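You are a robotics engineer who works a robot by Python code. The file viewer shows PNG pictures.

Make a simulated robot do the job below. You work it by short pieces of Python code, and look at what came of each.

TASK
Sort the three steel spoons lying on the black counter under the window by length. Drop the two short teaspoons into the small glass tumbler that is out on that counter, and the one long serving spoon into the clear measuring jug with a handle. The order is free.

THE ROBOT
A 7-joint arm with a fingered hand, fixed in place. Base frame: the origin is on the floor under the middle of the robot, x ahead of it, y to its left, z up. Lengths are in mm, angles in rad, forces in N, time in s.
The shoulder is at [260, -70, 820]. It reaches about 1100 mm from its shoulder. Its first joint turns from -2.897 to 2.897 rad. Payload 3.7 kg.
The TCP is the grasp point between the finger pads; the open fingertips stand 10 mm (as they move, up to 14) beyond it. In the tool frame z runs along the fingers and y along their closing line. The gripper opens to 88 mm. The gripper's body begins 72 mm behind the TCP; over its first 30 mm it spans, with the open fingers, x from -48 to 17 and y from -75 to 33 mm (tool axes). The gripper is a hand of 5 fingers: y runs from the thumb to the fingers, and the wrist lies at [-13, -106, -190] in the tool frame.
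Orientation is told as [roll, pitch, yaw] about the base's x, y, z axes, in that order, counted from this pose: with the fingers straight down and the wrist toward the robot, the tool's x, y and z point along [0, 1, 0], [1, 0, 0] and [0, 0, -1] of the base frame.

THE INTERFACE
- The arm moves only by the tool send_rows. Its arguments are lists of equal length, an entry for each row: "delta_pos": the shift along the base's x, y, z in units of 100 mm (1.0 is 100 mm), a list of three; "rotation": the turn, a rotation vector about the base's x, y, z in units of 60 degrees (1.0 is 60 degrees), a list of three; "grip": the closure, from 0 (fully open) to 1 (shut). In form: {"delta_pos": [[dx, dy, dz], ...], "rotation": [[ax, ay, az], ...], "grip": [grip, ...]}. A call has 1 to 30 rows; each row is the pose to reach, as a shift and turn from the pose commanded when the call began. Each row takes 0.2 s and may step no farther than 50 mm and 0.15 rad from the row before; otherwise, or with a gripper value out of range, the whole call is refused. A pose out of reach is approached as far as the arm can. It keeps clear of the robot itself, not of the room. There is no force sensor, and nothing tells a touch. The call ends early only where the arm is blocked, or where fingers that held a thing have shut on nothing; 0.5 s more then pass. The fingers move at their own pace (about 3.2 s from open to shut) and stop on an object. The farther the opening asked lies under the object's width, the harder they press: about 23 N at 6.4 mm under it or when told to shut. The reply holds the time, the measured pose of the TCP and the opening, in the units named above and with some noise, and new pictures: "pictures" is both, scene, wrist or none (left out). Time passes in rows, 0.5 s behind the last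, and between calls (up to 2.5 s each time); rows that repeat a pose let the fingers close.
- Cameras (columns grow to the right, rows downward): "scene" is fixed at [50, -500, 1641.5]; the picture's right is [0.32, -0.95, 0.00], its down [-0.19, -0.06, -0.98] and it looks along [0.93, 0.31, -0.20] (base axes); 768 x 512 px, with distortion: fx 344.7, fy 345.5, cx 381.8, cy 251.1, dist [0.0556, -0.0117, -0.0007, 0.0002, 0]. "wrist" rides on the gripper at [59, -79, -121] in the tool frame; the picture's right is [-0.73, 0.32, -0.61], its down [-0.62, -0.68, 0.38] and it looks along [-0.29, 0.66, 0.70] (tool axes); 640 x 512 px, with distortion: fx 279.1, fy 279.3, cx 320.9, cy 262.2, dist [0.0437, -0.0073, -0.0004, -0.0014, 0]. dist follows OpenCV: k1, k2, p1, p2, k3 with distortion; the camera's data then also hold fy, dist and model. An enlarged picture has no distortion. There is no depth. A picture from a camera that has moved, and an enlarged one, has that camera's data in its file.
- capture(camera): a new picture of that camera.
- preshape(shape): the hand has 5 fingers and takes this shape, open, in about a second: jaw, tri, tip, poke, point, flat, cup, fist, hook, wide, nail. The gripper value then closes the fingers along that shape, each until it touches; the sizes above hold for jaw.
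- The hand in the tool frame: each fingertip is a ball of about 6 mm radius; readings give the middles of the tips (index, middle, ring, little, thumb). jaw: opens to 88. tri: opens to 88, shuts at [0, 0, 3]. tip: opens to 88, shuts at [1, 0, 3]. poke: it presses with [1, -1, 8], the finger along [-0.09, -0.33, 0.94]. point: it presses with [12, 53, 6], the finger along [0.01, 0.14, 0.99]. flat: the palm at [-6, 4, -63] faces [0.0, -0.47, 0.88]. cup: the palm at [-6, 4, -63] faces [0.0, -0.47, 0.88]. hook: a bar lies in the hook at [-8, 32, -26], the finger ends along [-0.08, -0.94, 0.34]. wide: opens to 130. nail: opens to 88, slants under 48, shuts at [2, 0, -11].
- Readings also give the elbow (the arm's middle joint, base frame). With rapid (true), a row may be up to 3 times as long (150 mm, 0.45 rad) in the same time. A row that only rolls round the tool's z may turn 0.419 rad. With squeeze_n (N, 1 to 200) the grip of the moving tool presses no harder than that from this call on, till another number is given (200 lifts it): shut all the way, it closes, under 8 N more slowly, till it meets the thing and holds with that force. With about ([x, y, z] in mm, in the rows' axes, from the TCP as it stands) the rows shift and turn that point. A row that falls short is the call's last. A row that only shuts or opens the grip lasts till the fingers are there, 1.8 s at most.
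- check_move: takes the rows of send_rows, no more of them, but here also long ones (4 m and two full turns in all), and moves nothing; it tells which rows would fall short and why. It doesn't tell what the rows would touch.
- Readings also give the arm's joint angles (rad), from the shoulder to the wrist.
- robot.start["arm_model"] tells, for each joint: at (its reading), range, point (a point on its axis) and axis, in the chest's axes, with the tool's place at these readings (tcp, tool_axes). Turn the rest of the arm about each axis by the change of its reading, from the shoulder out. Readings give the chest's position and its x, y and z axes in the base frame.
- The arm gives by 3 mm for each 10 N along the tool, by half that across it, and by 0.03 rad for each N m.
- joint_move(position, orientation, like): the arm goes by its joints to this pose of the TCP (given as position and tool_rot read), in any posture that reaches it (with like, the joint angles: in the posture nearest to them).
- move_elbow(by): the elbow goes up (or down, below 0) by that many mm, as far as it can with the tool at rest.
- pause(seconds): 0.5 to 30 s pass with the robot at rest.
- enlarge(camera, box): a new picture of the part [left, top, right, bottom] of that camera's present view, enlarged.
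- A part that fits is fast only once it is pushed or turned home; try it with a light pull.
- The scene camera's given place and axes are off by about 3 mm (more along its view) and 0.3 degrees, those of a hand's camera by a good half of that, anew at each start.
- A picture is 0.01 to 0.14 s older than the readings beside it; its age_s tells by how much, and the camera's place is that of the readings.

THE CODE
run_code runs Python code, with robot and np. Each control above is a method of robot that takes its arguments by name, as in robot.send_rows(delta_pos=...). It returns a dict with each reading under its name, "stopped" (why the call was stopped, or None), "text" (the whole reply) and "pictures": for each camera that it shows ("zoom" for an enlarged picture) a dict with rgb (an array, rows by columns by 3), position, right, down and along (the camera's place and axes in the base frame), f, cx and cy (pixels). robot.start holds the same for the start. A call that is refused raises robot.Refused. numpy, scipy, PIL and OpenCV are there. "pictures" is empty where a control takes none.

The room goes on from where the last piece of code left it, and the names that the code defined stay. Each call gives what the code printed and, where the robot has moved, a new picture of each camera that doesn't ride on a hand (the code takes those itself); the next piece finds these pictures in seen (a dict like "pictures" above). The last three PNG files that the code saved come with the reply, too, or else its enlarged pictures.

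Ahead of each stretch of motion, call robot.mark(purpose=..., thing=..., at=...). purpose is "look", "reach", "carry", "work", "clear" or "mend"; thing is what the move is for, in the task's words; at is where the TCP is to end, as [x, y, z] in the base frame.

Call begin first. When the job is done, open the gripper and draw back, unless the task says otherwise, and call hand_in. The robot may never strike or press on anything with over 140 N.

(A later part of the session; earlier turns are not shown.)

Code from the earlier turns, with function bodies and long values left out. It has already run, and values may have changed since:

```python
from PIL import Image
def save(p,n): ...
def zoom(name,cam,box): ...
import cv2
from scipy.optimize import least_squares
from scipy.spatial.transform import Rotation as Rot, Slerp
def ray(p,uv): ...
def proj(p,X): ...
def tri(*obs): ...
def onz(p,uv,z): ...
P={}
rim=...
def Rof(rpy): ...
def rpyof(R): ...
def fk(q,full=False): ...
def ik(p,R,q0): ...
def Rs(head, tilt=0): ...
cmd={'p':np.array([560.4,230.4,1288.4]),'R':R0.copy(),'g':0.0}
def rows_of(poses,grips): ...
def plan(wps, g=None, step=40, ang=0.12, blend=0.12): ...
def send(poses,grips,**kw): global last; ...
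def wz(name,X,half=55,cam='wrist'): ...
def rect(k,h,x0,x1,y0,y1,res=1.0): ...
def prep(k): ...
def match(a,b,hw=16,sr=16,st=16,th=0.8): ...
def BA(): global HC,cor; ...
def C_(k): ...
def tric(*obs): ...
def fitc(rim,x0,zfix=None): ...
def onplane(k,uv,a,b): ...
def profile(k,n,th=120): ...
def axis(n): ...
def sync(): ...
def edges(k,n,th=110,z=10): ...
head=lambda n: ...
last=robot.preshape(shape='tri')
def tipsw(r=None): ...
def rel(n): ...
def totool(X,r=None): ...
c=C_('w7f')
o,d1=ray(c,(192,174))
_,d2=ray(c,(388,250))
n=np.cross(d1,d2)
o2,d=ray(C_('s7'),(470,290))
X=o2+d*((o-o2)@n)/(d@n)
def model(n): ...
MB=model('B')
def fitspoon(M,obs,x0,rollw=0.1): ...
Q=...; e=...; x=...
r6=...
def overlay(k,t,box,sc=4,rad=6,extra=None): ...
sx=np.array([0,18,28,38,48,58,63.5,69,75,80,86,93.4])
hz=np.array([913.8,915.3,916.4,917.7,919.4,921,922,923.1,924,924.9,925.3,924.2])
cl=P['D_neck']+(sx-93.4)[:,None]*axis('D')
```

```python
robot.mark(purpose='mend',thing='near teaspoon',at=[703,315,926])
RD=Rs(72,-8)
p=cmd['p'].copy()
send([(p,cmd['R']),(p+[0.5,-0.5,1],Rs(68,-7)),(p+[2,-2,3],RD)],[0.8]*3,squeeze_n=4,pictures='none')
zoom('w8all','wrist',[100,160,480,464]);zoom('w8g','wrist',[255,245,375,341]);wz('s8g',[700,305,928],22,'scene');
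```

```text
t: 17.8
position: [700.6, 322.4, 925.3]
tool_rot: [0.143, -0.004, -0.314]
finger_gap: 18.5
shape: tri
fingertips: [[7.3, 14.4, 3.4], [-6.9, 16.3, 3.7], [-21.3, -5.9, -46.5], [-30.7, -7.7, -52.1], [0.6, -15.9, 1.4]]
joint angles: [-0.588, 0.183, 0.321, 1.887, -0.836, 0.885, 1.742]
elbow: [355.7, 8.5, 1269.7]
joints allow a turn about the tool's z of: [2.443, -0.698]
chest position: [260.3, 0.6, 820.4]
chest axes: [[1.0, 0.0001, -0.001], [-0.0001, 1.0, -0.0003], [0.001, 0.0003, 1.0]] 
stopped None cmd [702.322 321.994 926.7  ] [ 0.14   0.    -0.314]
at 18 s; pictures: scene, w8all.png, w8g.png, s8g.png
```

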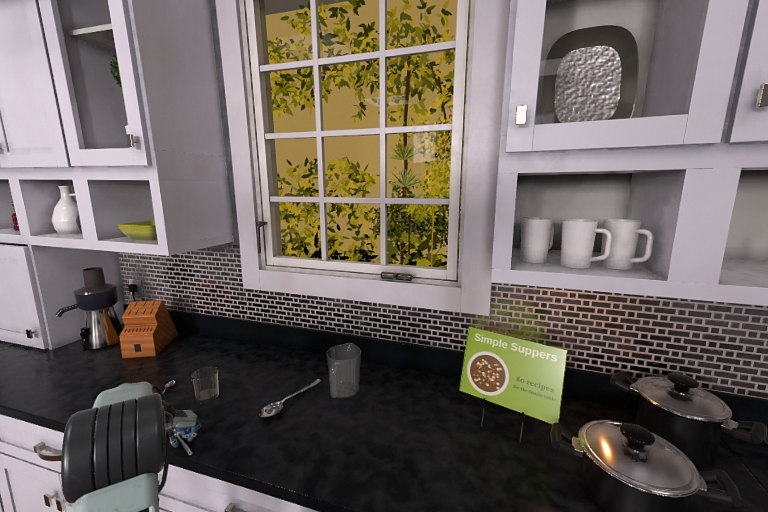

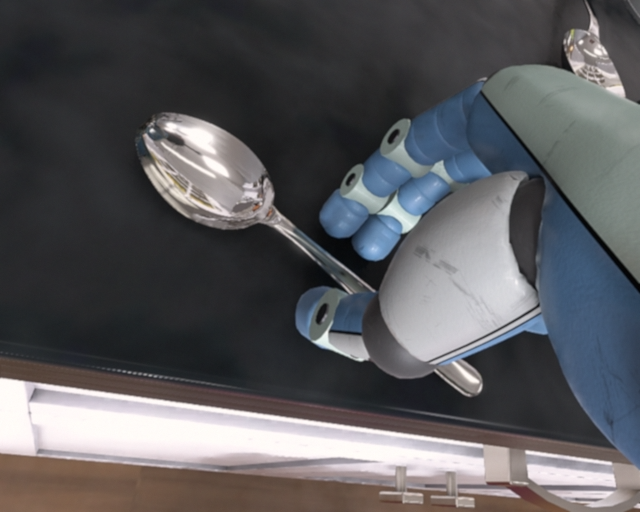

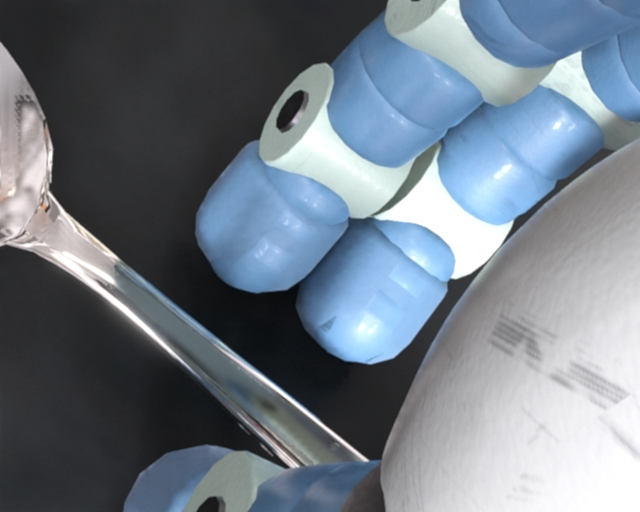

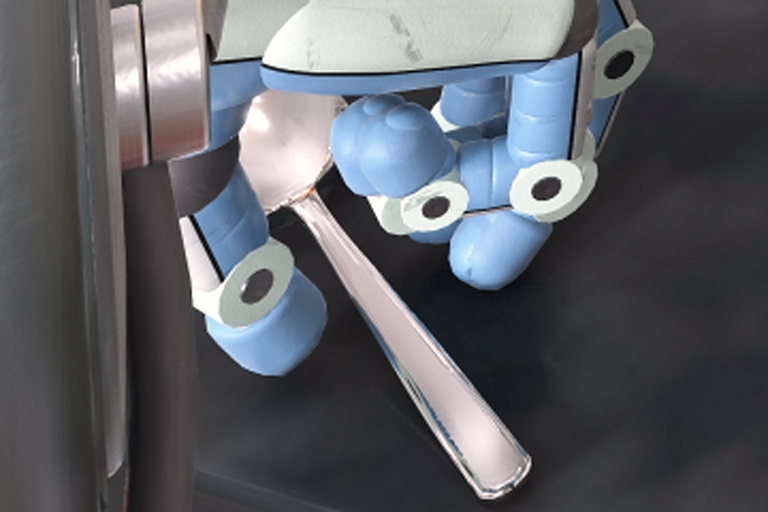

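```python
print(tric(('w8g',(34,222)),('s8g',(303,200))),tric(('w8all',(478,391)),('s8g',(512,488))))
P['E_neck']=(onz(C_('w8g'),(34,222),924.2)+onz(C_('s8g'),(303,200),924.2))/2
P['E_end']=(onz(C_('w8all'),(478,391),913.8)+onz(C_('s8g'),(512,488),913.8))/2
print(P['E_neck'],P['E_end'],head('E'));rel('E')
cl=P['E_neck']+(sx-93.4)[:,None]*axis('E');cl[:,2]=hz
Image.fromarray(overlay('s8g',tipsw(),np.array([170,150,600,510]),2,extra=cl)).save('o2.png')
Image.fromarray(overlay('w8all',tipsw(),np.array([240,160,500,410]),3,extra=cl)).save('o1.png')
```

```text
(array([711.019, 349.473, 923.041]), array([0.045, 0.045])) (array([674.387, 262.491, 915.259]), array([0.524, 0.524]))
[710.17  348.958 924.2  ] [675.269 262.84  913.8  ] 67.93845108484963
tips: along (from neck), across (to fingers), z
 [[-19.5  14.9 923. ]
 [-33.3  17.8 920.7]
 [-28.5 -14.8 923.9]]
at 18 s; pictures: o2.png, o1.png
```

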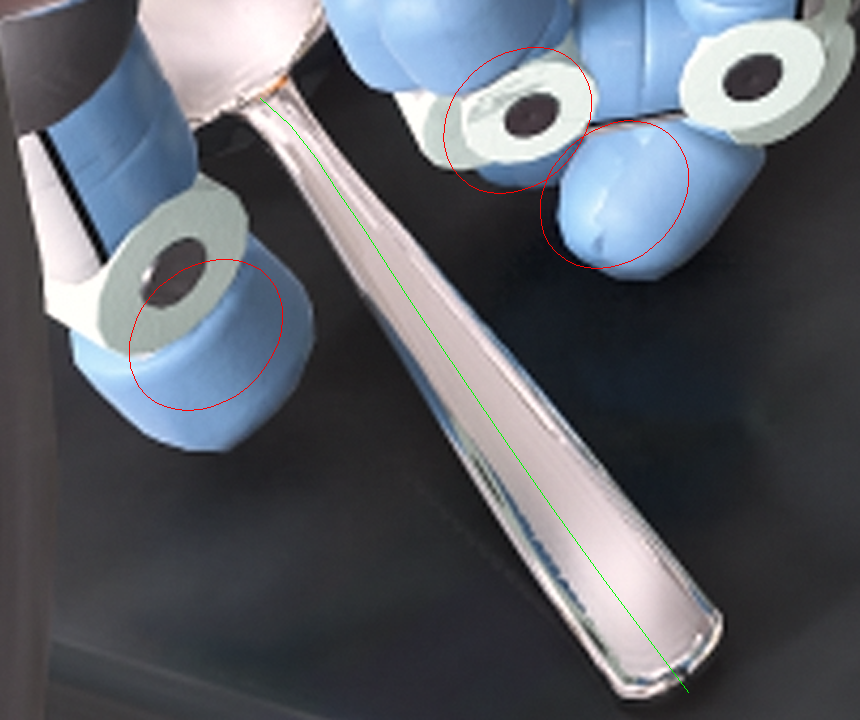

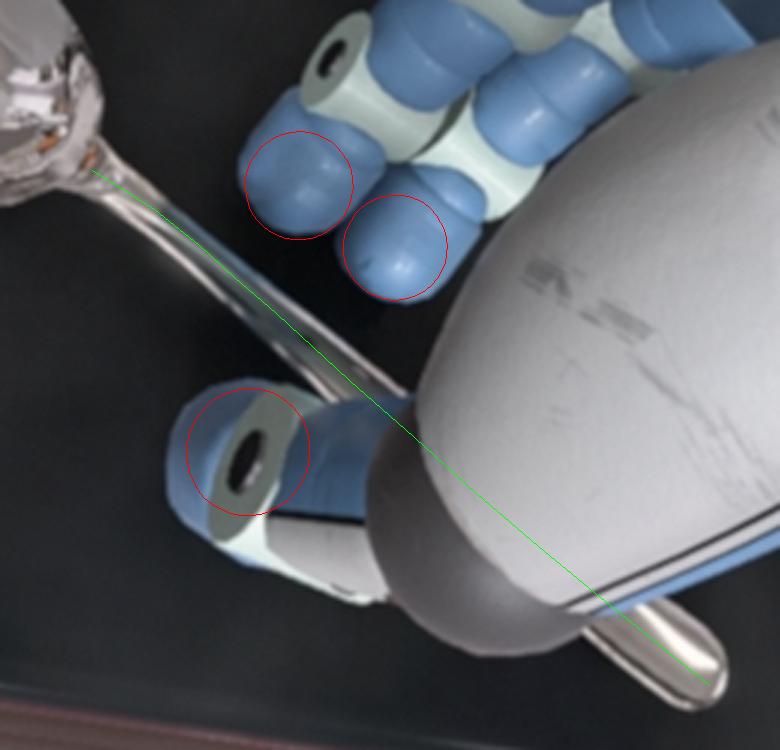

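```python
RD=Rs(69,-8)
p=cmd['p']-7*axis('E')-1.3*RD[:,1]+[0,0,-0.5]
send([(p,RD)],[0.8],pictures='none');rel('E')
send([(p,RD)],[1.0],squeeze_n=4,pictures='none');rel('E')
zoom('w9all','wrist',[100,160,480,464]);zoom('w9g','wrist',[255,255,375,351]);wz('s9g',[700,305,928],22,'scene');
```

```text
t: 18.4
position: [699.1, 317.2, 926.8]
tool_rot: [0.14, -0.001, -0.365]
finger_gap: 18.5
shape: tri
fingertips: [[7.3, 14.4, 3.4], [-7.8, 15.3, 2.6], [-21.3, -5.9, -46.5], [-30.7, -7.7, -52.1], [0.6, -15.9, 1.4]]
joint angles: [-0.597, 0.18, 0.316, 1.892, -0.834, 0.916, 1.784]
elbow: [356.4, 7.6, 1271.6]
joints allow a turn about the tool's z of: [2.443, -0.698]
chest position: [260.3, 0.6, 820.4]
chest axes: [[1.0, 0.0, -0.001], [0.0, 1.0, -0.0003], [0.001, 0.0003, 1.0]] 
stopped None cmd [698.479 315.972 926.2  ] [ 0.14   0.    -0.367]
tips: along (from neck), across (to fingers), z
 [[-25.6  15.9 924.5]
 [-40.6  17.1 923.2]
 [-33.1 -14.2 925.5]]
t: 19.7
position: [699.2, 317.3, 927.1]
tool_rot: [0.14, -0.001, -0.365]
finger_gap: 1.2
shape: tri
fingertips: [[7.5, 4.8, 4.3], [-7.3, 4.8, 4.2], [-20.0, -7.1, -49.4], [-30.7, -7.5, -53.6], [0.5, -10.1, 2.0]]
joint angles: [-0.597, 0.18, 0.316, 1.89, -0.834, 0.916, 1.782]
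elbow: [356.4, 7.6, 1271.6]
joints allow a turn about the tool's z of: [2.443, -0.698]
chest position: [260.3, 0.6, 820.4]
chest axes: [[1.0, 0.0, -0.0009], [0.0, 1.0, -0.0002], [0.0009, 0.0002, 1.0]] 
stopped None cmd [698.479 315.972 926.2  ] [ 0.14   0.    -0.367]
tips: along (from neck), across (to fingers), z
 [[-25.3   6.4 923.9]
 [-40.    6.7 921.9]
 [-32.9  -8.4 925.2]]
at 20 s; pictures: scene, w9all.png, w9g.png, s9g.png
```

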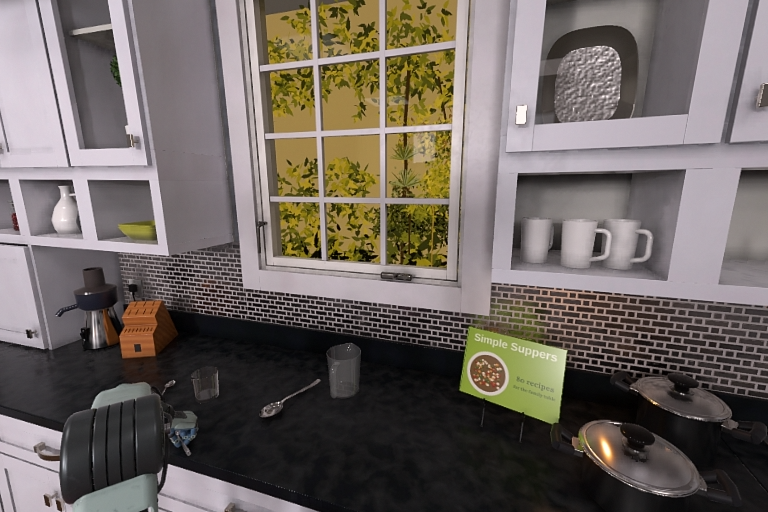

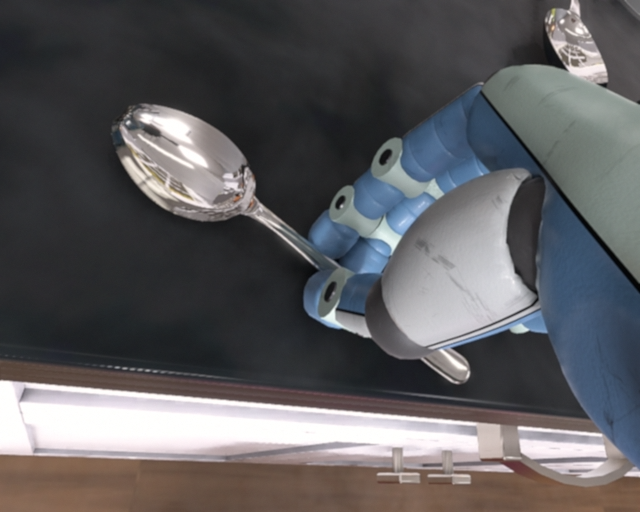

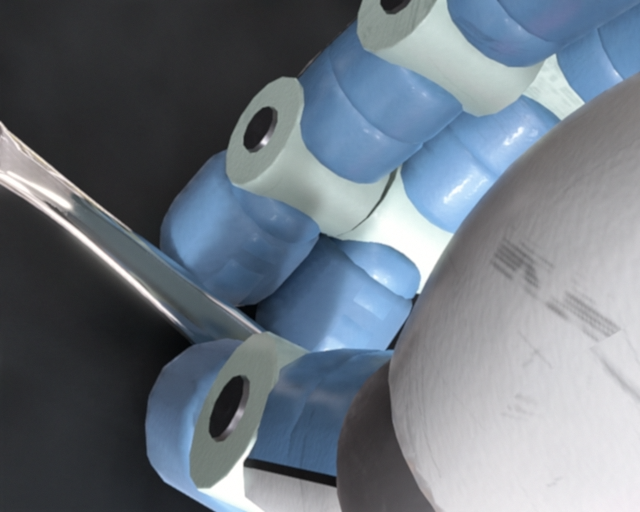

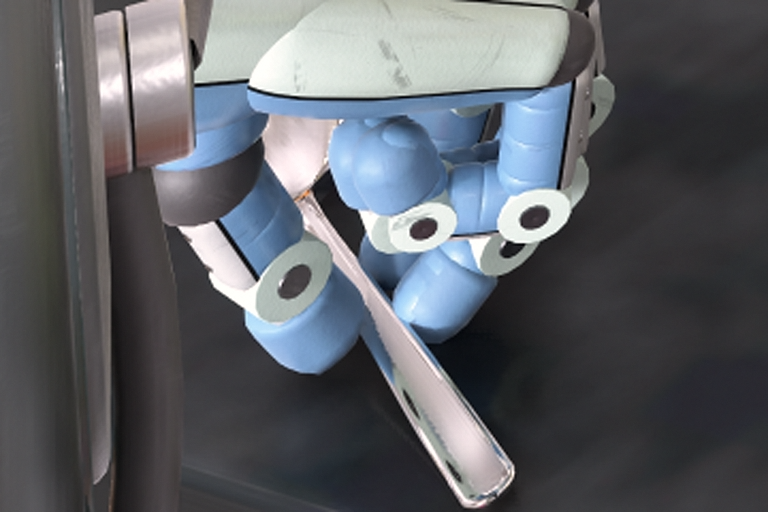

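```python
robot.mark(purpose='carry',thing='near teaspoon',at=[905,415,1032])
p=cmd['p'].copy();send([(p+[0,0,dz],RD) for dz in (4,11,19,27)],[1.0]*4,pictures='none')
if last['stopped']:sync()
zoom('w10all','wrist',[100,160,480,464]);zoom('w10g','wrist',[255,255,375,351]);wz('s10g',[700,305,950],22,'scene');
```

```text
t: 21.0
position: [697.7, 316.1, 954.8]
tool_rot: [0.14, -0.001, -0.365]
finger_gap: 0.0
shape: tri
fingertips: [[7.9, 3.1, 3.7], [-8.2, 2.7, 2.7], [-21.1, -4.6, -52.6], [-29.2, -6.2, -56.6], [0.7, -4.9, 0.8]]
joint angles: [-0.588, 0.159, 0.321, 1.848, -0.792, 0.958, 1.721]
elbow: [345.3, 3.6, 1275.4]
joints allow a turn about the tool's z of: [2.443, -0.698]
chest position: [260.3, 0.6, 820.4]
chest axes: [[1.0, 0.0, -0.001], [0.0, 1.0, -0.0002], [0.001, 0.0002, 1.0]] 
stopped None cmd [698.479 315.972 953.2  ] [ 0.14   0.    -0.367]
at 21 s; pictures: scene, w10all.png, w10g.png, s10g.png
```

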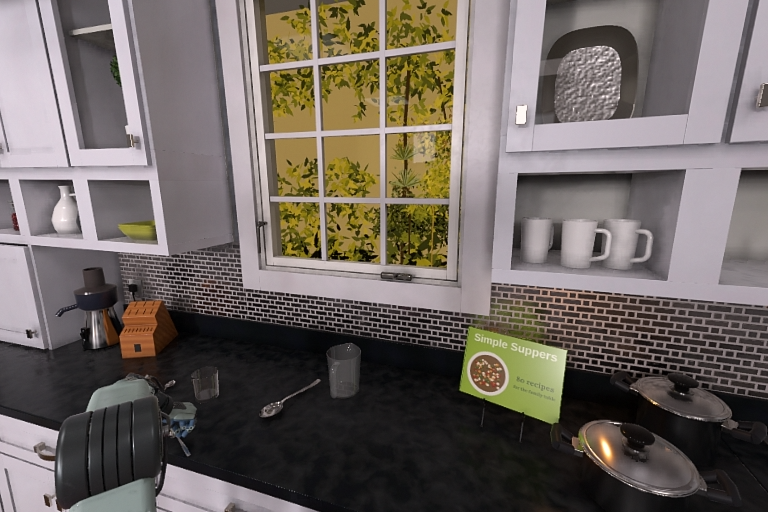

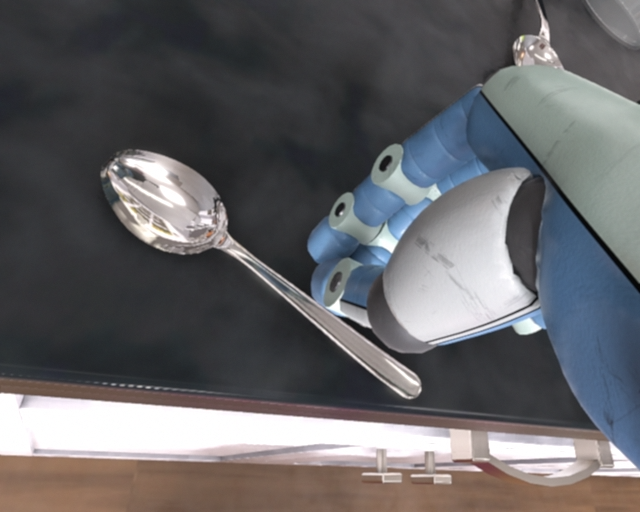

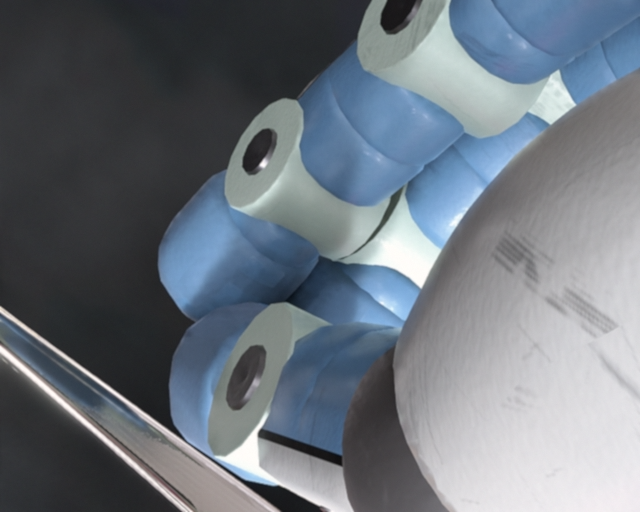

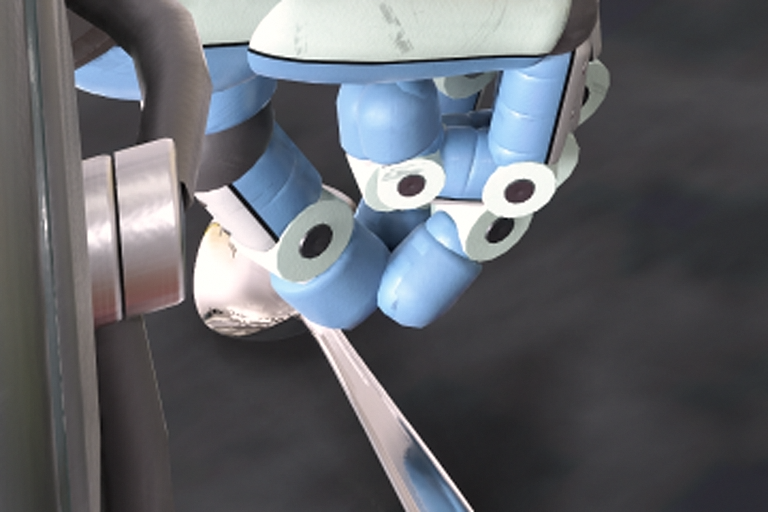

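```python
P['F_neck']=onz(C_('w10all'),(223,238),924.2);P['F_end']=onz(C_('w10all'),(417,393),913.8);print(P['F_neck'],P['F_end'],head('F'))
RD=Rs(head('F'),-8);p=P['F_neck']-32*axis('F')+0.8*RD[:,1];p[2]=923.8
robot.mark(purpose='mend',thing='near teaspoon',at=p.tolist())
send([(p+[0,0,dz],RD) for dz in (26,19,11,4,0)],[0.8]*5,pictures='none');rel('F')
zoom('w11g','wrist',[245,245,375,349]);wz('s11g',[700,305,928],22,'scene');
```

```text
[710.864 349.281 924.2  ] [670.65  262.856 913.8  ] 65.04751338209557
t: 22.5
position: [698.0, 320.3, 924.9]
tool_rot: [0.14, -0.003, -0.433]
finger_gap: 16.4
shape: tri
fingertips: [[7.7, 15.2, 4.0], [-8.1, 13.3, 3.1], [-20.8, -5.9, -47.3], [-31.3, -7.3, -51.7], [0.5, -14.7, 3.1]]
joint angles: [-0.616, 0.199, 0.312, 1.871, -0.836, 0.97, 1.847]
elbow: [362.9, 15.0, 1268.9]
joints allow a turn about the tool's z of: [2.443, -0.873]
chest position: [260.3, 0.6, 820.4]
chest axes: [[1.0, 0.0, -0.0009], [0.0, 1.0, -0.0002], [0.0009, 0.0002, 1.0]] 
stopped None cmd [698.09  319.931 923.8  ] [ 0.14   0.    -0.436]
tips: along (from neck), across (to fingers), z
 [[-23.5  15.8 922.1]
 [-39.3  13.9 920.7]
 [-30.8 -14.1 921.9]]
at 23 s; pictures: scene, w11g.png, s11g.png
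```

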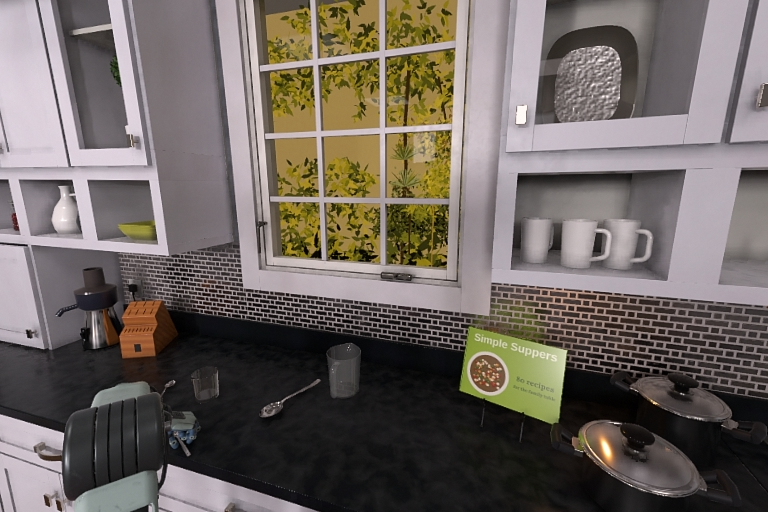

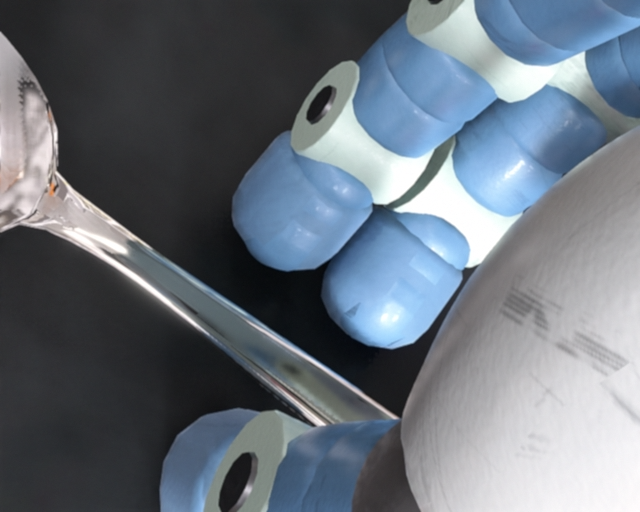

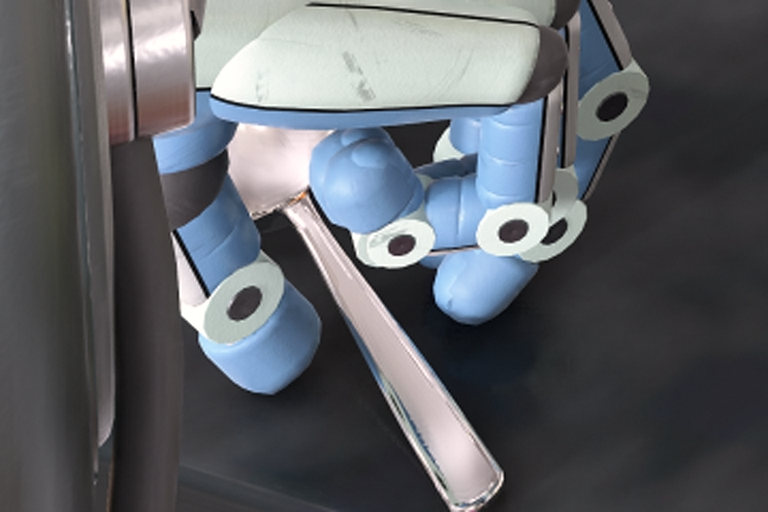

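```python
send([(cmd['p'],RD)],[1.0],squeeze_n=4,pictures='none');rel('F')
zoom('w12all','wrist',[100,160,480,464]);zoom('w12g','wrist',[255,255,375,351]);wz('s12g',[700,305,928],22,'scene');
```

```text
t: 24.0
position: [697.6, 320.6, 924.3]
tool_rot: [0.14, -0.001, -0.433]
finger_gap: 0.2
shape: tri
fingertips: [[7.0, 1.8, 3.6], [-7.5, 6.4, 2.0], [-21.4, -5.4, -49.7], [-30.8, -6.9, -54.9], [0.5, -3.6, 2.0]]
joint angles: [-0.616, 0.201, 0.312, 1.871, -0.836, 0.972, 1.848]
elbow: [358.3, 17.3, 1268.9]
joints allow a turn about the tool's z of: [2.443, -0.873]
chest position: [260.3, 0.6, 820.4]
chest axes: [[1.0, 0.0, -0.001], [0.0, 1.0, -0.0003], [0.001, 0.0003, 1.0]] 
stopped None cmd [698.09  319.931 923.8  ] [ 0.14   0.    -0.436]
tips: along (from neck), across (to fingers), z
 [[-24.2   1.9 921.7]
 [-38.7   6.5 921.3]
 [-30.8  -3.5 922.4]]
at 24 s; pictures: scene, w12all.png, w12g.png, s12g.png
```

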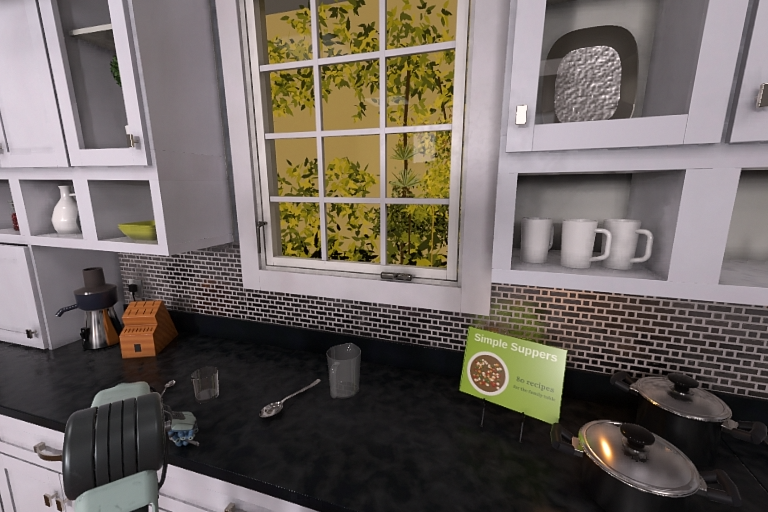

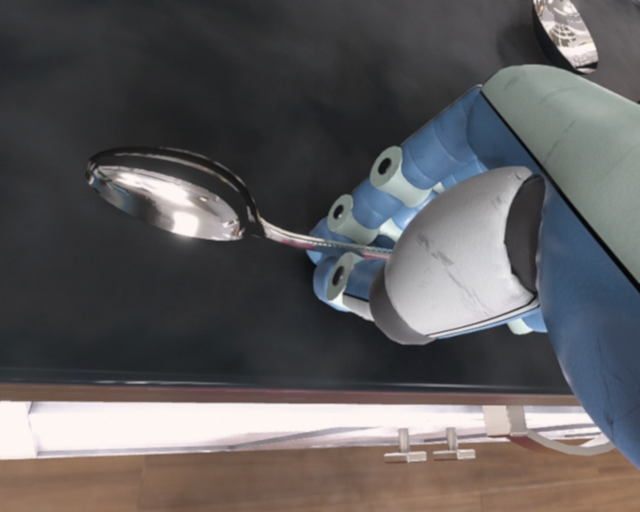

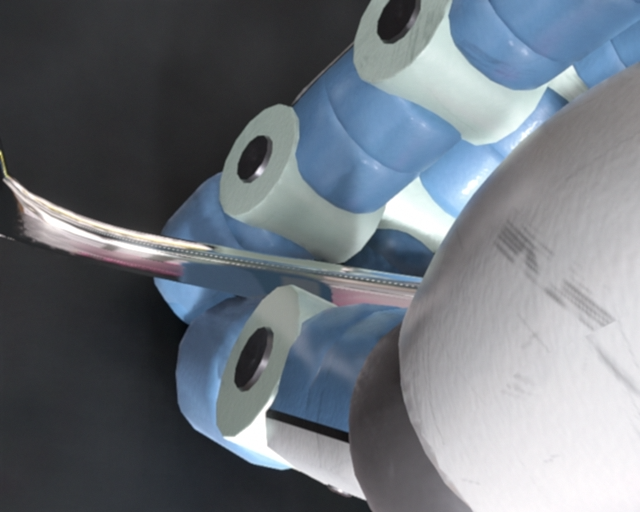

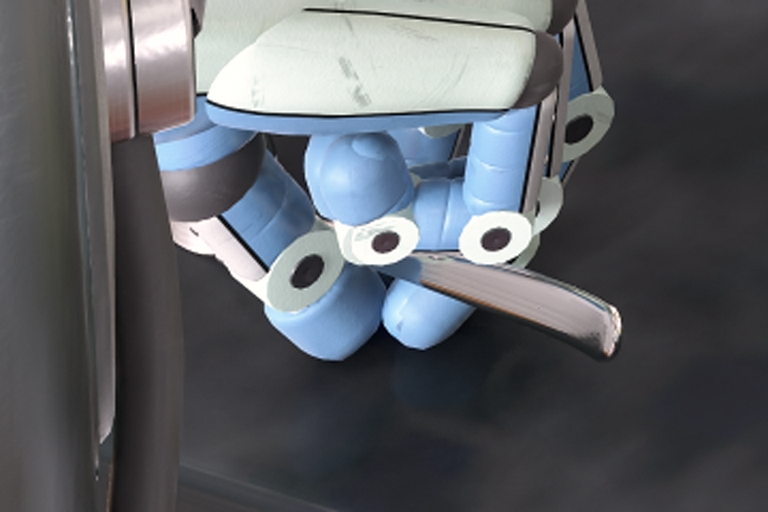

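```python
for r0 in (80,-80):
    x,Q,e=fitspoon(MB,[('tip','w12all',(87,171)),('neck','w12all',(262,227)),('end','s12g',(616,336))],np.r_[P['F_neck'],r0,10,75]);print(x,Q,e,{k:totool(v) for k,v in Q.items()})
robot.mark(purpose='carry',thing='near teaspoon',at=[905,415,1032])
p=cmd['p'].copy();send([(p+[0,0,dz],RD) for dz in (4,10,16)],[1.0]*3,pictures='none')
if last['stopped']:sync()
zoom('w13all','wrist',[100,160,480,464]);zoom('w13g','wrist',[255,255,375,351]);wz('s13g',[700,305,944],22,'scene');
```

```text
[706.126 348.635 929.879  99.119   0.753  87.629] {'end': array([692.004, 255.76 , 932.755]), 'neck': array([706.126, 348.635, 929.879]), 'tip': array([705.833, 394.942, 929.626])} 3.5243219710185016 {'end': array([-59.428,  22.136, -16.891]), 'neck': array([29.52 , -4.019, -1.478]), 'tip': array([ 70.988, -23.716,   4.602])}
[701.089 349.961 929.466 -73.571   3.72   79.684] {'end': array([694.174, 256.281, 932.592]), 'neck': array([701.089, 349.961, 929.466]), 'tip': array([711.459, 394.947, 925.834])} 1.0186385500437112 {'end': array([-58.081,  23.886, -16.534]), 'neck': array([28.563, -9.148, -1.202]), 'tip': array([ 72.8  , -18.615,   8.691])}
t: 25.0
position: [698.4, 320.4, 938.8]
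tool_rot: [0.14, -0.001, -0.433]
finger_gap: 0.1
shape: tri
fingertips: [[7.0, 1.8, 3.6], [-7.5, 6.4, 2.0], [-21.3, -4.7, -51.1], [-30.9, -5.2, -56.2], [-2.2, -4.5, 2.0]]
joint angles: [-0.613, 0.188, 0.314, 1.848, -0.815, 0.993, 1.815]
elbow: [353.3, 12.5, 1273.5]
joints allow a turn about the tool's z of: [2.269, -0.873]
chest position: [260.3, 0.6, 820.4]
chest axes: [[1.0, 0.0, -0.001], [0.0, 1.0, -0.0003], [0.001, 0.0003, 1.0]] 
stopped None cmd [698.09  319.931 939.8  ] [ 0.14   0.    -0.436]
at 25 s; pictures: scene, w13all.png, w13g.png, s13g.png
```

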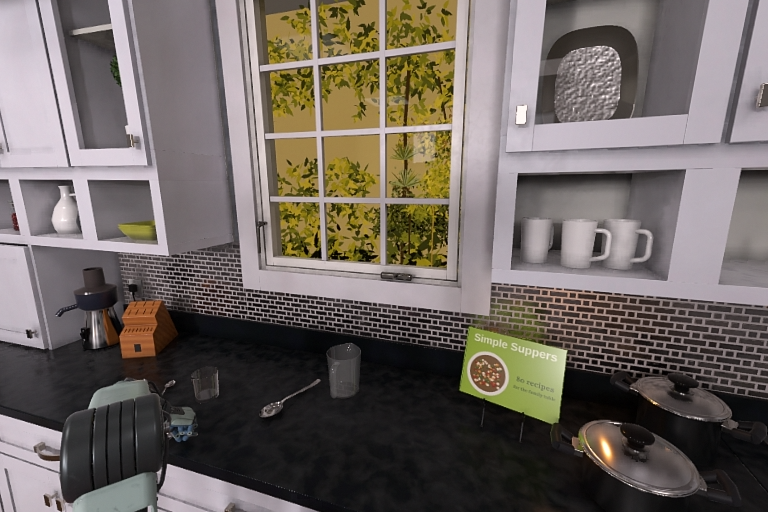

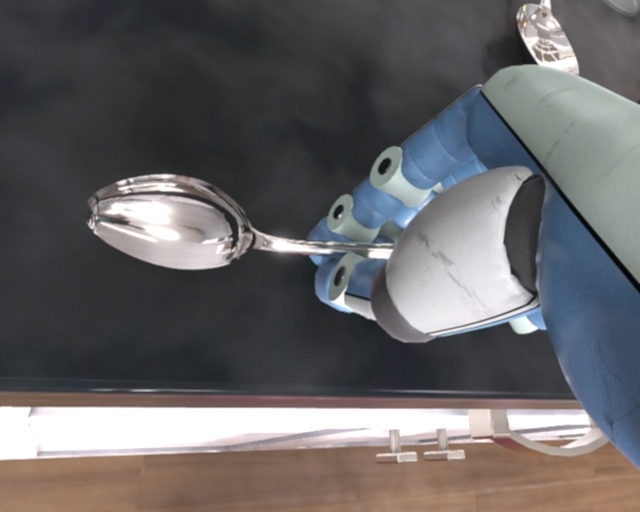

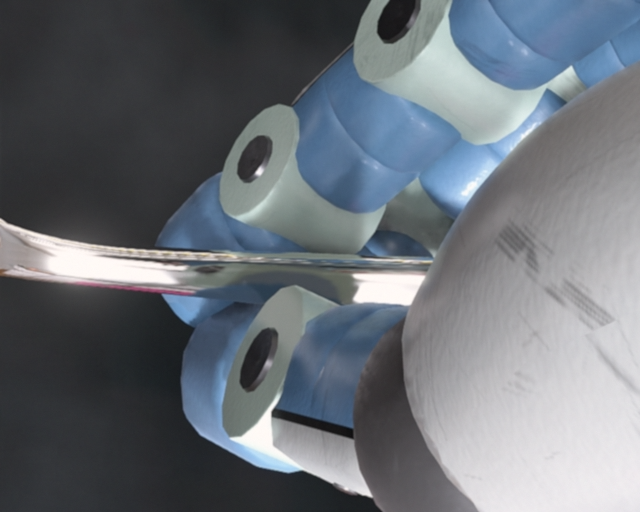

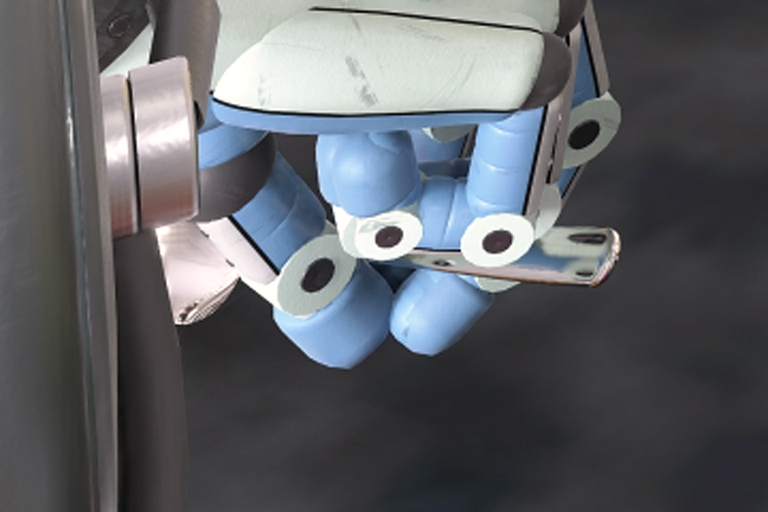

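```python
x,Q,e=fitspoon(MB,[('tip','w13all',(88,212)),('neck','w13all',(251,238)),('end','s13g',(610,256))],np.r_[P['F_neck'],-55,15,80]);print(x,Q,e,{k:totool(v) for k,v in Q.items()})
Rsp=Rot.from_euler('xyz',x[3:],degrees=True);cl=x[:3]+Rsp.apply(np.c_[sx-93.4,0*sx,hz-924.2]);print(np.c_[sx,totool(cl)].round(1))
def ontoolx(k,uv,xv):
    o,d=ray(C_(k),uv);o=totool(o);d=d@Rof(last['tool_rot']);return o+d*(xv-o[0])/d[0]
for n,uv in dict(littlePIP=(496,242),littleDIP=(387,236),littlePIPbottom=(497,266),midDIP=(490,270),idxPIP=(585,133)).items():print(n,[ontoolx('s13g',uv,xv).round(1) for xv in ((-38,-44) if 'little' in n else (-14,0))])
zoom('w13w','wrist',[0,0,640,512]);wz('s13w',[700,330,944],45,'scene');
```

```text
[701.683 350.577 937.01  -50.063  19.072  81.574] {'end': array([696.313, 259.923, 961.224]), 'neck': array([701.683, 350.577, 937.01 ]), 'tip': array([709.717, 393.105, 920.538])} 0.6205934565880682 {'end': array([-52.1  ,  23.504, -29.964]), 'neck': array([28.24 , -9.684,  5.778]), 'tip': array([ 67.506, -20.253,  27.935])}
[[  0.  -52.1  23.5 -30. ]
 [ 18.  -36.6  17.5 -22.8]
 [ 28.  -28.   14.  -18.9]
 [ 38.  -19.4  10.3 -15.2]
 [ 48.  -10.8   6.2 -11.7]
 [ 58.   -2.2   2.3  -8.2]
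 [ 63.5   2.6   0.   -6.3]
 [ 69.    7.4  -2.3  -4.5]
 [ 75.   12.5  -4.6  -2.4]
 [ 80.   16.9  -6.7  -0.7]
 [ 86.   22.   -8.6   1.8]
 [ 93.4  28.2  -9.7   5.8]]
littlePIP [array([-38. ,   9.5, -31.2]), array([-44. ,   7.7, -36.8])]
littleDIP [array([-38. ,  -7.5, -43.2]), array([-44. ,  -9.1, -48.7])]
littlePIPbottom [array([-38. ,   9.4, -26. ]), array([-44. ,   7.6, -31.6])]
midDIP [array([-14. ,  15.2,  -3.4]), array([ 0. , 19.3,  9.7])]
idxPIP [array([-14. ,  32.5, -23.6]), array([ -0. ,  36.8, -10.8])]
at 25 s; pictures: w13w.png, s13w.png
```

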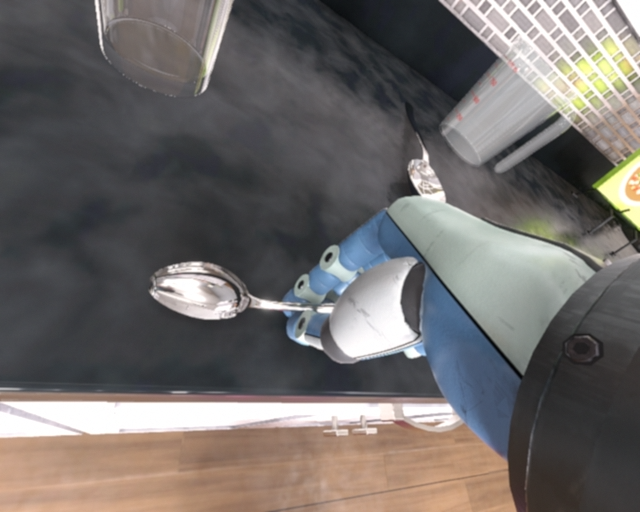

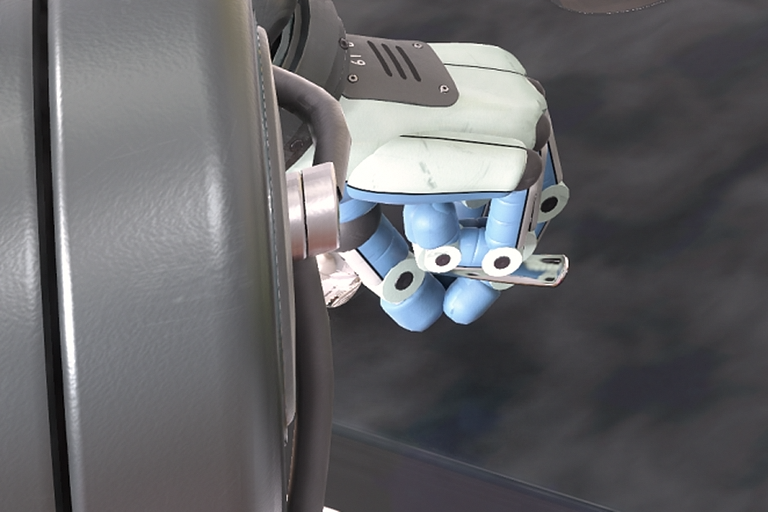

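```python
def rollx(R,deg): return R@Rot.from_euler('x',deg,degrees=True).as_matrix()   # +: fingers' side down
p=cmd['p'].copy();po=[(p+np.array([5,0,12])*u,rollx(Rs(65+8*u,-8),18*u)) for u in (0.2,0.45,0.72,1.0)]
print(po[-1][1][:,1],robot.check_move(**rows_of(po,[1]*4))['text'])
send(po,[1.0]*4,pictures='none')
if last['stopped']:sync()
zoom('w14all','wrist',[100,160,480,464]);zoom('w14g','wrist',[255,255,375,351]);wz('s14g',[703,315,954],26,'scene');
```

```text
[ 0.922 -0.237 -0.306] every row is in reach
fingertips at the last pose, as now bent (base frame): [[706.0, 327.0, 949.0], [706.0, 313.0, 947.0], [705.0, 290.0, 998.0], [703.0, 280.0, 1002.0], [698.0, 321.0, 951.0]]
t: 26.4
position: [703.0, 321.4, 952.3]
tool_rot: [0.15, 0.311, -0.249]
finger_gap: 0.1
shape: tri
fingertips: [[7.0, 1.8, 3.6], [-7.5, 6.4, 2.0], [-21.3, -4.7, -51.1], [-30.9, -5.2, -56.2], [-2.2, -4.5, 2.0]]
joint angles: [-0.436, 0.202, 0.368, 1.742, -0.37, 0.958, 1.283]
elbow: [369.5, -2.0, 1271.6]
joints allow a turn about the tool's z of: [1.745, -4.014]
chest position: [260.3, 0.6, 820.4]
chest axes: [[1.0, 0.0, -0.001], [0.0, 1.0, -0.0002], [0.001, 0.0002, 1.0]] 
stopped None cmd [703.09  319.931 951.8  ] [ 0.147  0.311 -0.252]
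at 26 s; pictures: scene, w14all.png, w14g.png, s14g.png
```

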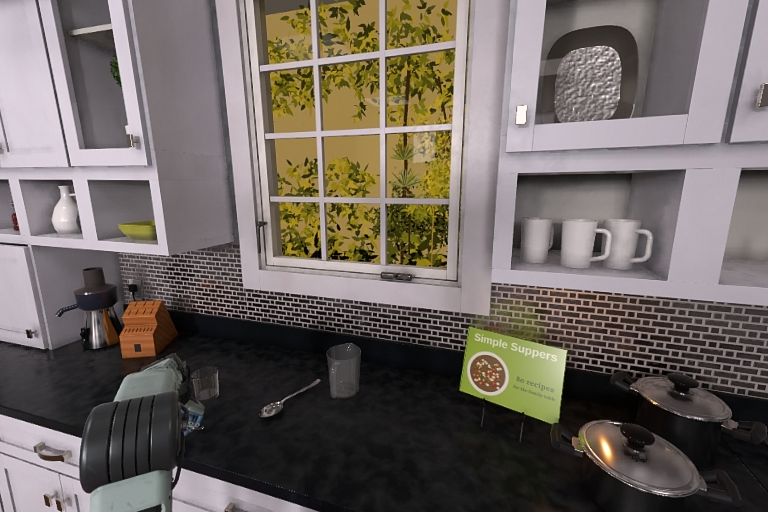

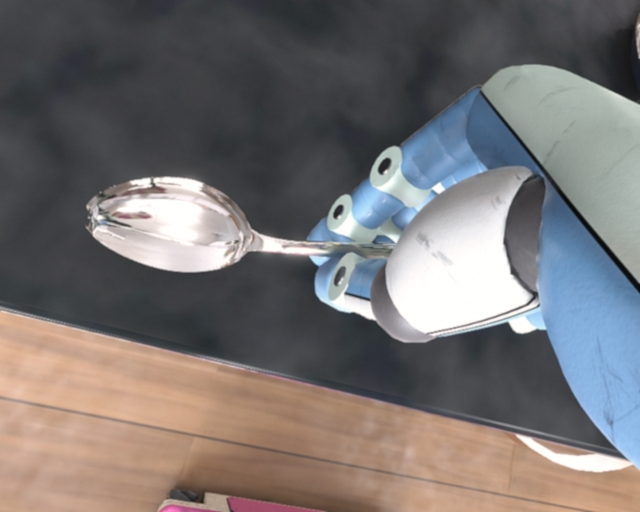

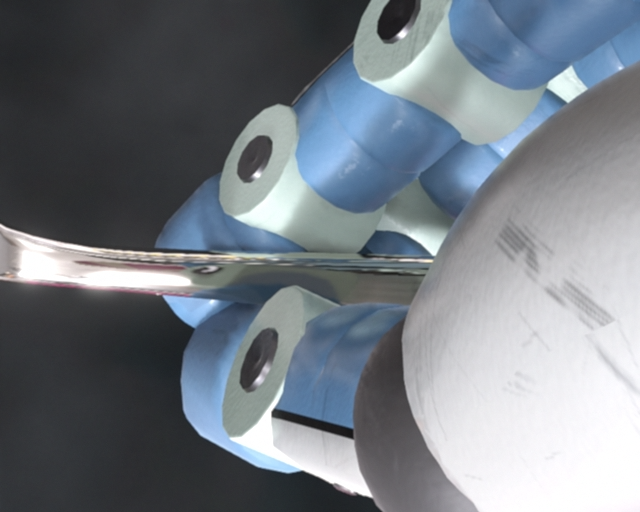

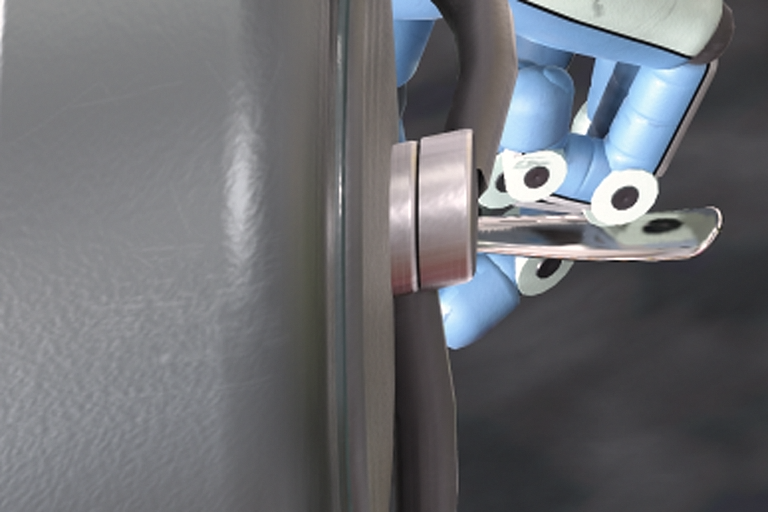

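```python
x,Q,e=fitspoon(MB,[('tip','w14all',(87,214)),('neck','w14all',(251,240)),('end','s14g',(714,234))],np.r_[700,350,952,-35,10,90]);print(x,e,{k:totool(v) for k,v in Q.items()})
ST={k:totool(v) for k,v in Q.items()}
TU=np.array([893.,429.2,1005.])
def spoonR(Rb,ST,hd,pitch):
    d=Rb@(ST['tip']-ST['end']);d/=np.linalg.norm(d);h0=np.arctan2(d[1],d[0]);p0=-np.arcsin(d[2])
    return (Rot.from_euler('z',np.radians(hd))*Rot.from_euler('y',np.radians(pitch)-p0)*Rot.from_euler('z',-h0)).as_matrix()@Rb
def spoonpose(Rb,ST,c,hd,pitch,r,z):
    R=spoonR(Rb,ST,hd,pitch);t=np.array([c[0]+r*np.cos(np.radians(hd)),c[1]+r*np.sin(np.radians(hd)),z]);return t-R@ST['tip'],R
Rb=rollx(Rs(73,-8),14)
HD=120
seq=[spoonpose(Rb,ST,TU,HD,*a) for a in [(20,16,1030),(34,20,998),(48,21,974),(58,21,957)]]
q=np.array(last['joint angles'])
for p,R in seq:
    q,e=ik(p,R,q);print(p,np.linalg.norm(p[:2]-TU[:2]),q,e,fk(q,True)[2][5].round(),'cam',(p+R@[59,-79,-121]).round())
```

```text
[700.173 352.128 954.024 -33.892  11.557  98.1  ] 0.15133999998626635 {'end': array([-51.222,  25.401, -28.727]), 'neck': array([ 28.531, -10.345,   5.843]), 'tip': array([ 67.791, -22.136,  27.387])}
[ 916.802  377.734 1053.604] 56.70399249365153 [-0.496  0.694  0.346  0.747 -0.513  1.355  0.66 ] 0.016957738109737903 [ 846.  361. 1259.] cam [ 855.  433. 1186.]
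[ 910.871  388.007 1038.436] 44.902125438846696 [-0.613  0.699  0.249  0.789 -0.7    1.364  0.686] 0.0009476409438621776 [ 816.  414. 1233.] cam [ 835.  469. 1148.]
[ 904.52   399.007 1028.865] 32.315984914150825 [-0.726  0.723  0.155  0.816 -0.882  1.393  0.705] 0.0008547368690805395 [ 787.  464. 1200.] cam [ 817.  500. 1109.]
[ 899.355  407.954 1020.219] 22.175957763608316 [-0.802  0.748  0.089  0.842 -1.008  1.416  0.721] 0.0006037331080142807 [ 768.  497. 1169.] cam [ 806.  519. 1076.]
at 26 s; pictures: none, as the robot has not moved
```

```python
robot.mark(purpose='carry',thing='near teaspoon',at=seq[-1][0].tolist())
po,gr=plan([([800,340,1045],spoonR(Rb,ST,110,16)),seq[0]],step=24,blend=0.25)
print(np.array([p+R@ST['tip'] for p,R in po]).round());print(robot.check_move(**rows_of(po,gr))['text'])
send(po,gr,pictures='none')
if last['stopped']:sync()
zoom('w15all','wrist',[40,130,480,482]);wz('s15',[900,410,1010],40,'scene');
```

```text
[[ 700.  396.  947.]
 [ 710.  398.  957.]
 [ 725.  401.  972.]
 [ 739.  404.  986.]
 [ 754.  407. 1001.]
 [ 768.  409. 1015.]
 [ 785.  413. 1024.]
 [ 804.  419. 1027.]
 [ 824.  425. 1028.]
 [ 844.  431. 1029.]
 [ 864.  437. 1029.]
 [ 878.  441. 1030.]
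 [ 885.  443. 1030.]]
every row is in reach
fingertips at the last pose, as now bent (base frame): [[917.0, 385.0, 1050.0], [923.0, 371.0, 1051.0], [922.0, 358.0, 1105.0], [923.0, 348.0, 1110.0], [912.0, 377.0, 1052.0]]
t: 29.5
position: [915.5, 378.3, 1054.2]
tool_rot: [-0.004, 0.172, 0.081]
finger_gap: 0.1
shape: tri
fingertips: [[7.0, 1.8, 3.6], [-7.5, 6.4, 2.0], [-21.3, -4.7, -51.1], [-30.9, -5.2, -56.2], [-2.2, -4.5, 2.0]]
joint angles: [-0.487, 0.681, 0.363, 0.768, -0.522, 1.346, 0.668]
elbow: [540.5, 97.0, 1156.0]
joints allow a turn about the tool's z of: [0.524, -1.396]
chest position: [260.5, 0.8, 820.3]
chest axes: [[1.0, 0.0, -0.0013], [0.0, 1.0, -0.0005], [0.0013, 0.0005, 1.0]] 
stopped None cmd [ 916.802  377.734 1053.604] [-0.007  0.174  0.078]
at 30 s; pictures: scene, w15all.png, s15.png
```

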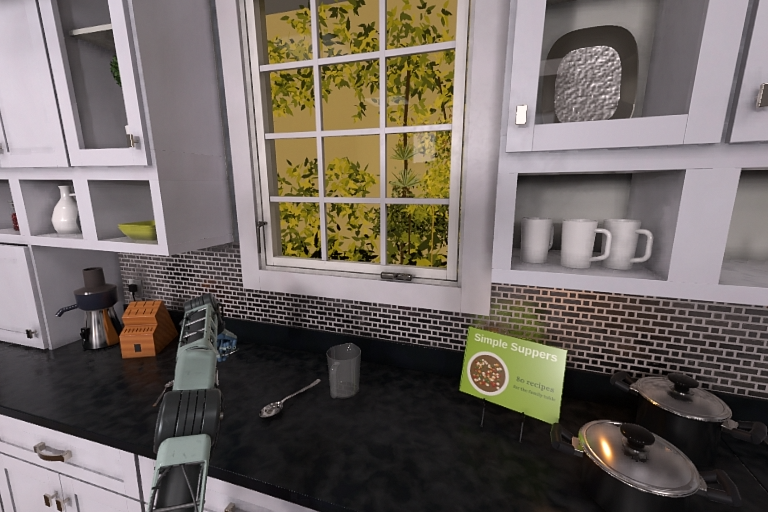

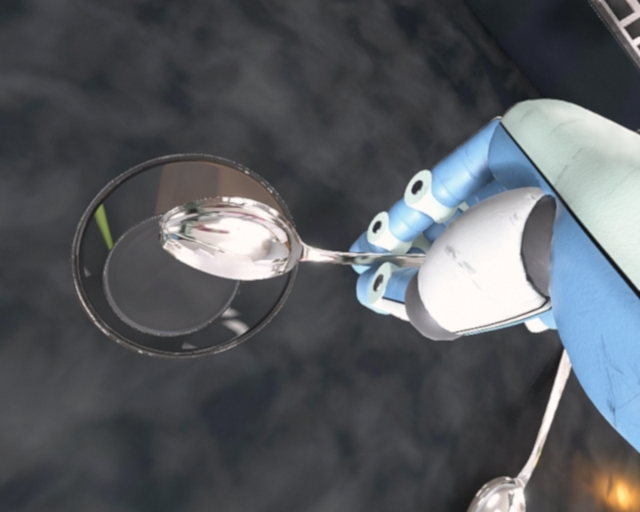

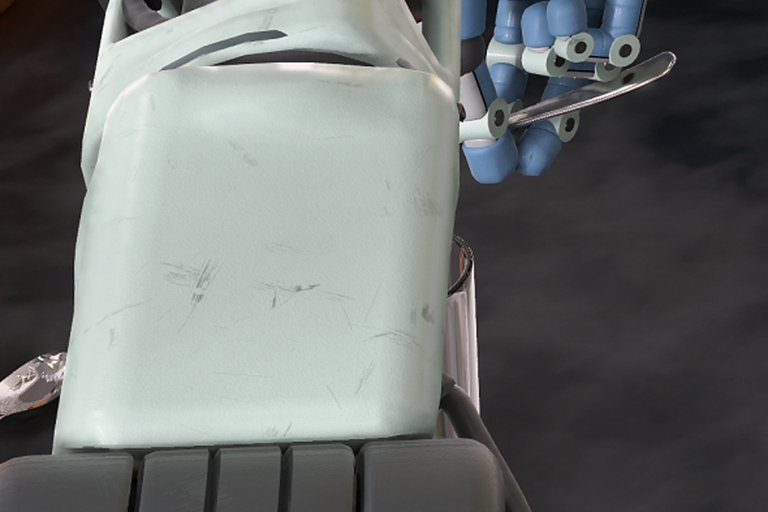

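```python
rim['w15all']=[(71,262),(82,212),(120,174),(185,154),(240,165),(280,198),(293,285),(262,328),(215,353),(170,358),(120,345),(85,310)]
c,e=fitc(rim,[893,429,1005,40]);print(c,e,fitc({'w15all':rim['w15all']},[893,429,1005,40],1005))
tw=np.array(last['position'])+Rof(last['tool_rot'])@ST['tip'];print(tw,proj(C_('w15all'),tw))
zoom('w15w','wrist',[0,0,640,512])
if np.linalg.norm(c[:3]-TU)<4:
    po,gr=plan(seq[1:],step=12,ang=0.085);send(po,gr,pictures='none')
    if last['stopped']:sync()
    zoom('w16all','wrist',[40,130,480,482]);wz('s16',[900,420,990],40,'scene');
```

```text
[ 892.764  429.019 1004.591   40.218] 0.8039940040218002 (array([ 892.499,  428.636, 1005.   ,   39.612]), np.float64(0.25398230519440806))
[ 883.568  443.611 1030.739] [[153.046 228.761]]
t: 31.9
position: [899.4, 409.0, 1020.1]
tool_rot: [-0.601, -0.129, 0.066]
finger_gap: 0.1
shape: tri
fingertips: [[7.0, 1.8, 3.6], [-7.5, 6.4, 2.0], [-21.3, -4.7, -51.1], [-30.9, -5.2, -56.2], [-2.2, -4.5, 2.0]]
joint angles: [-0.789, 0.742, 0.122, 0.848, -1.035, 1.422, 0.731]
elbow: [498.2, 180.3, 1135.6]
joints allow a turn about the tool's z of: [0.698, -1.222]
chest position: [260.3, 0.4, 819.3]
chest axes: [[1.0, 0.0, -0.0012], [0.0, 1.0, -0.0007], [0.0012, 0.0007, 1.0]] 
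stopped None cmd [ 899.355  407.954 1020.219] [-0.601 -0.125  0.063]
at 32 s; pictures: scene, w15w.png, w16all.png, s16.png
```

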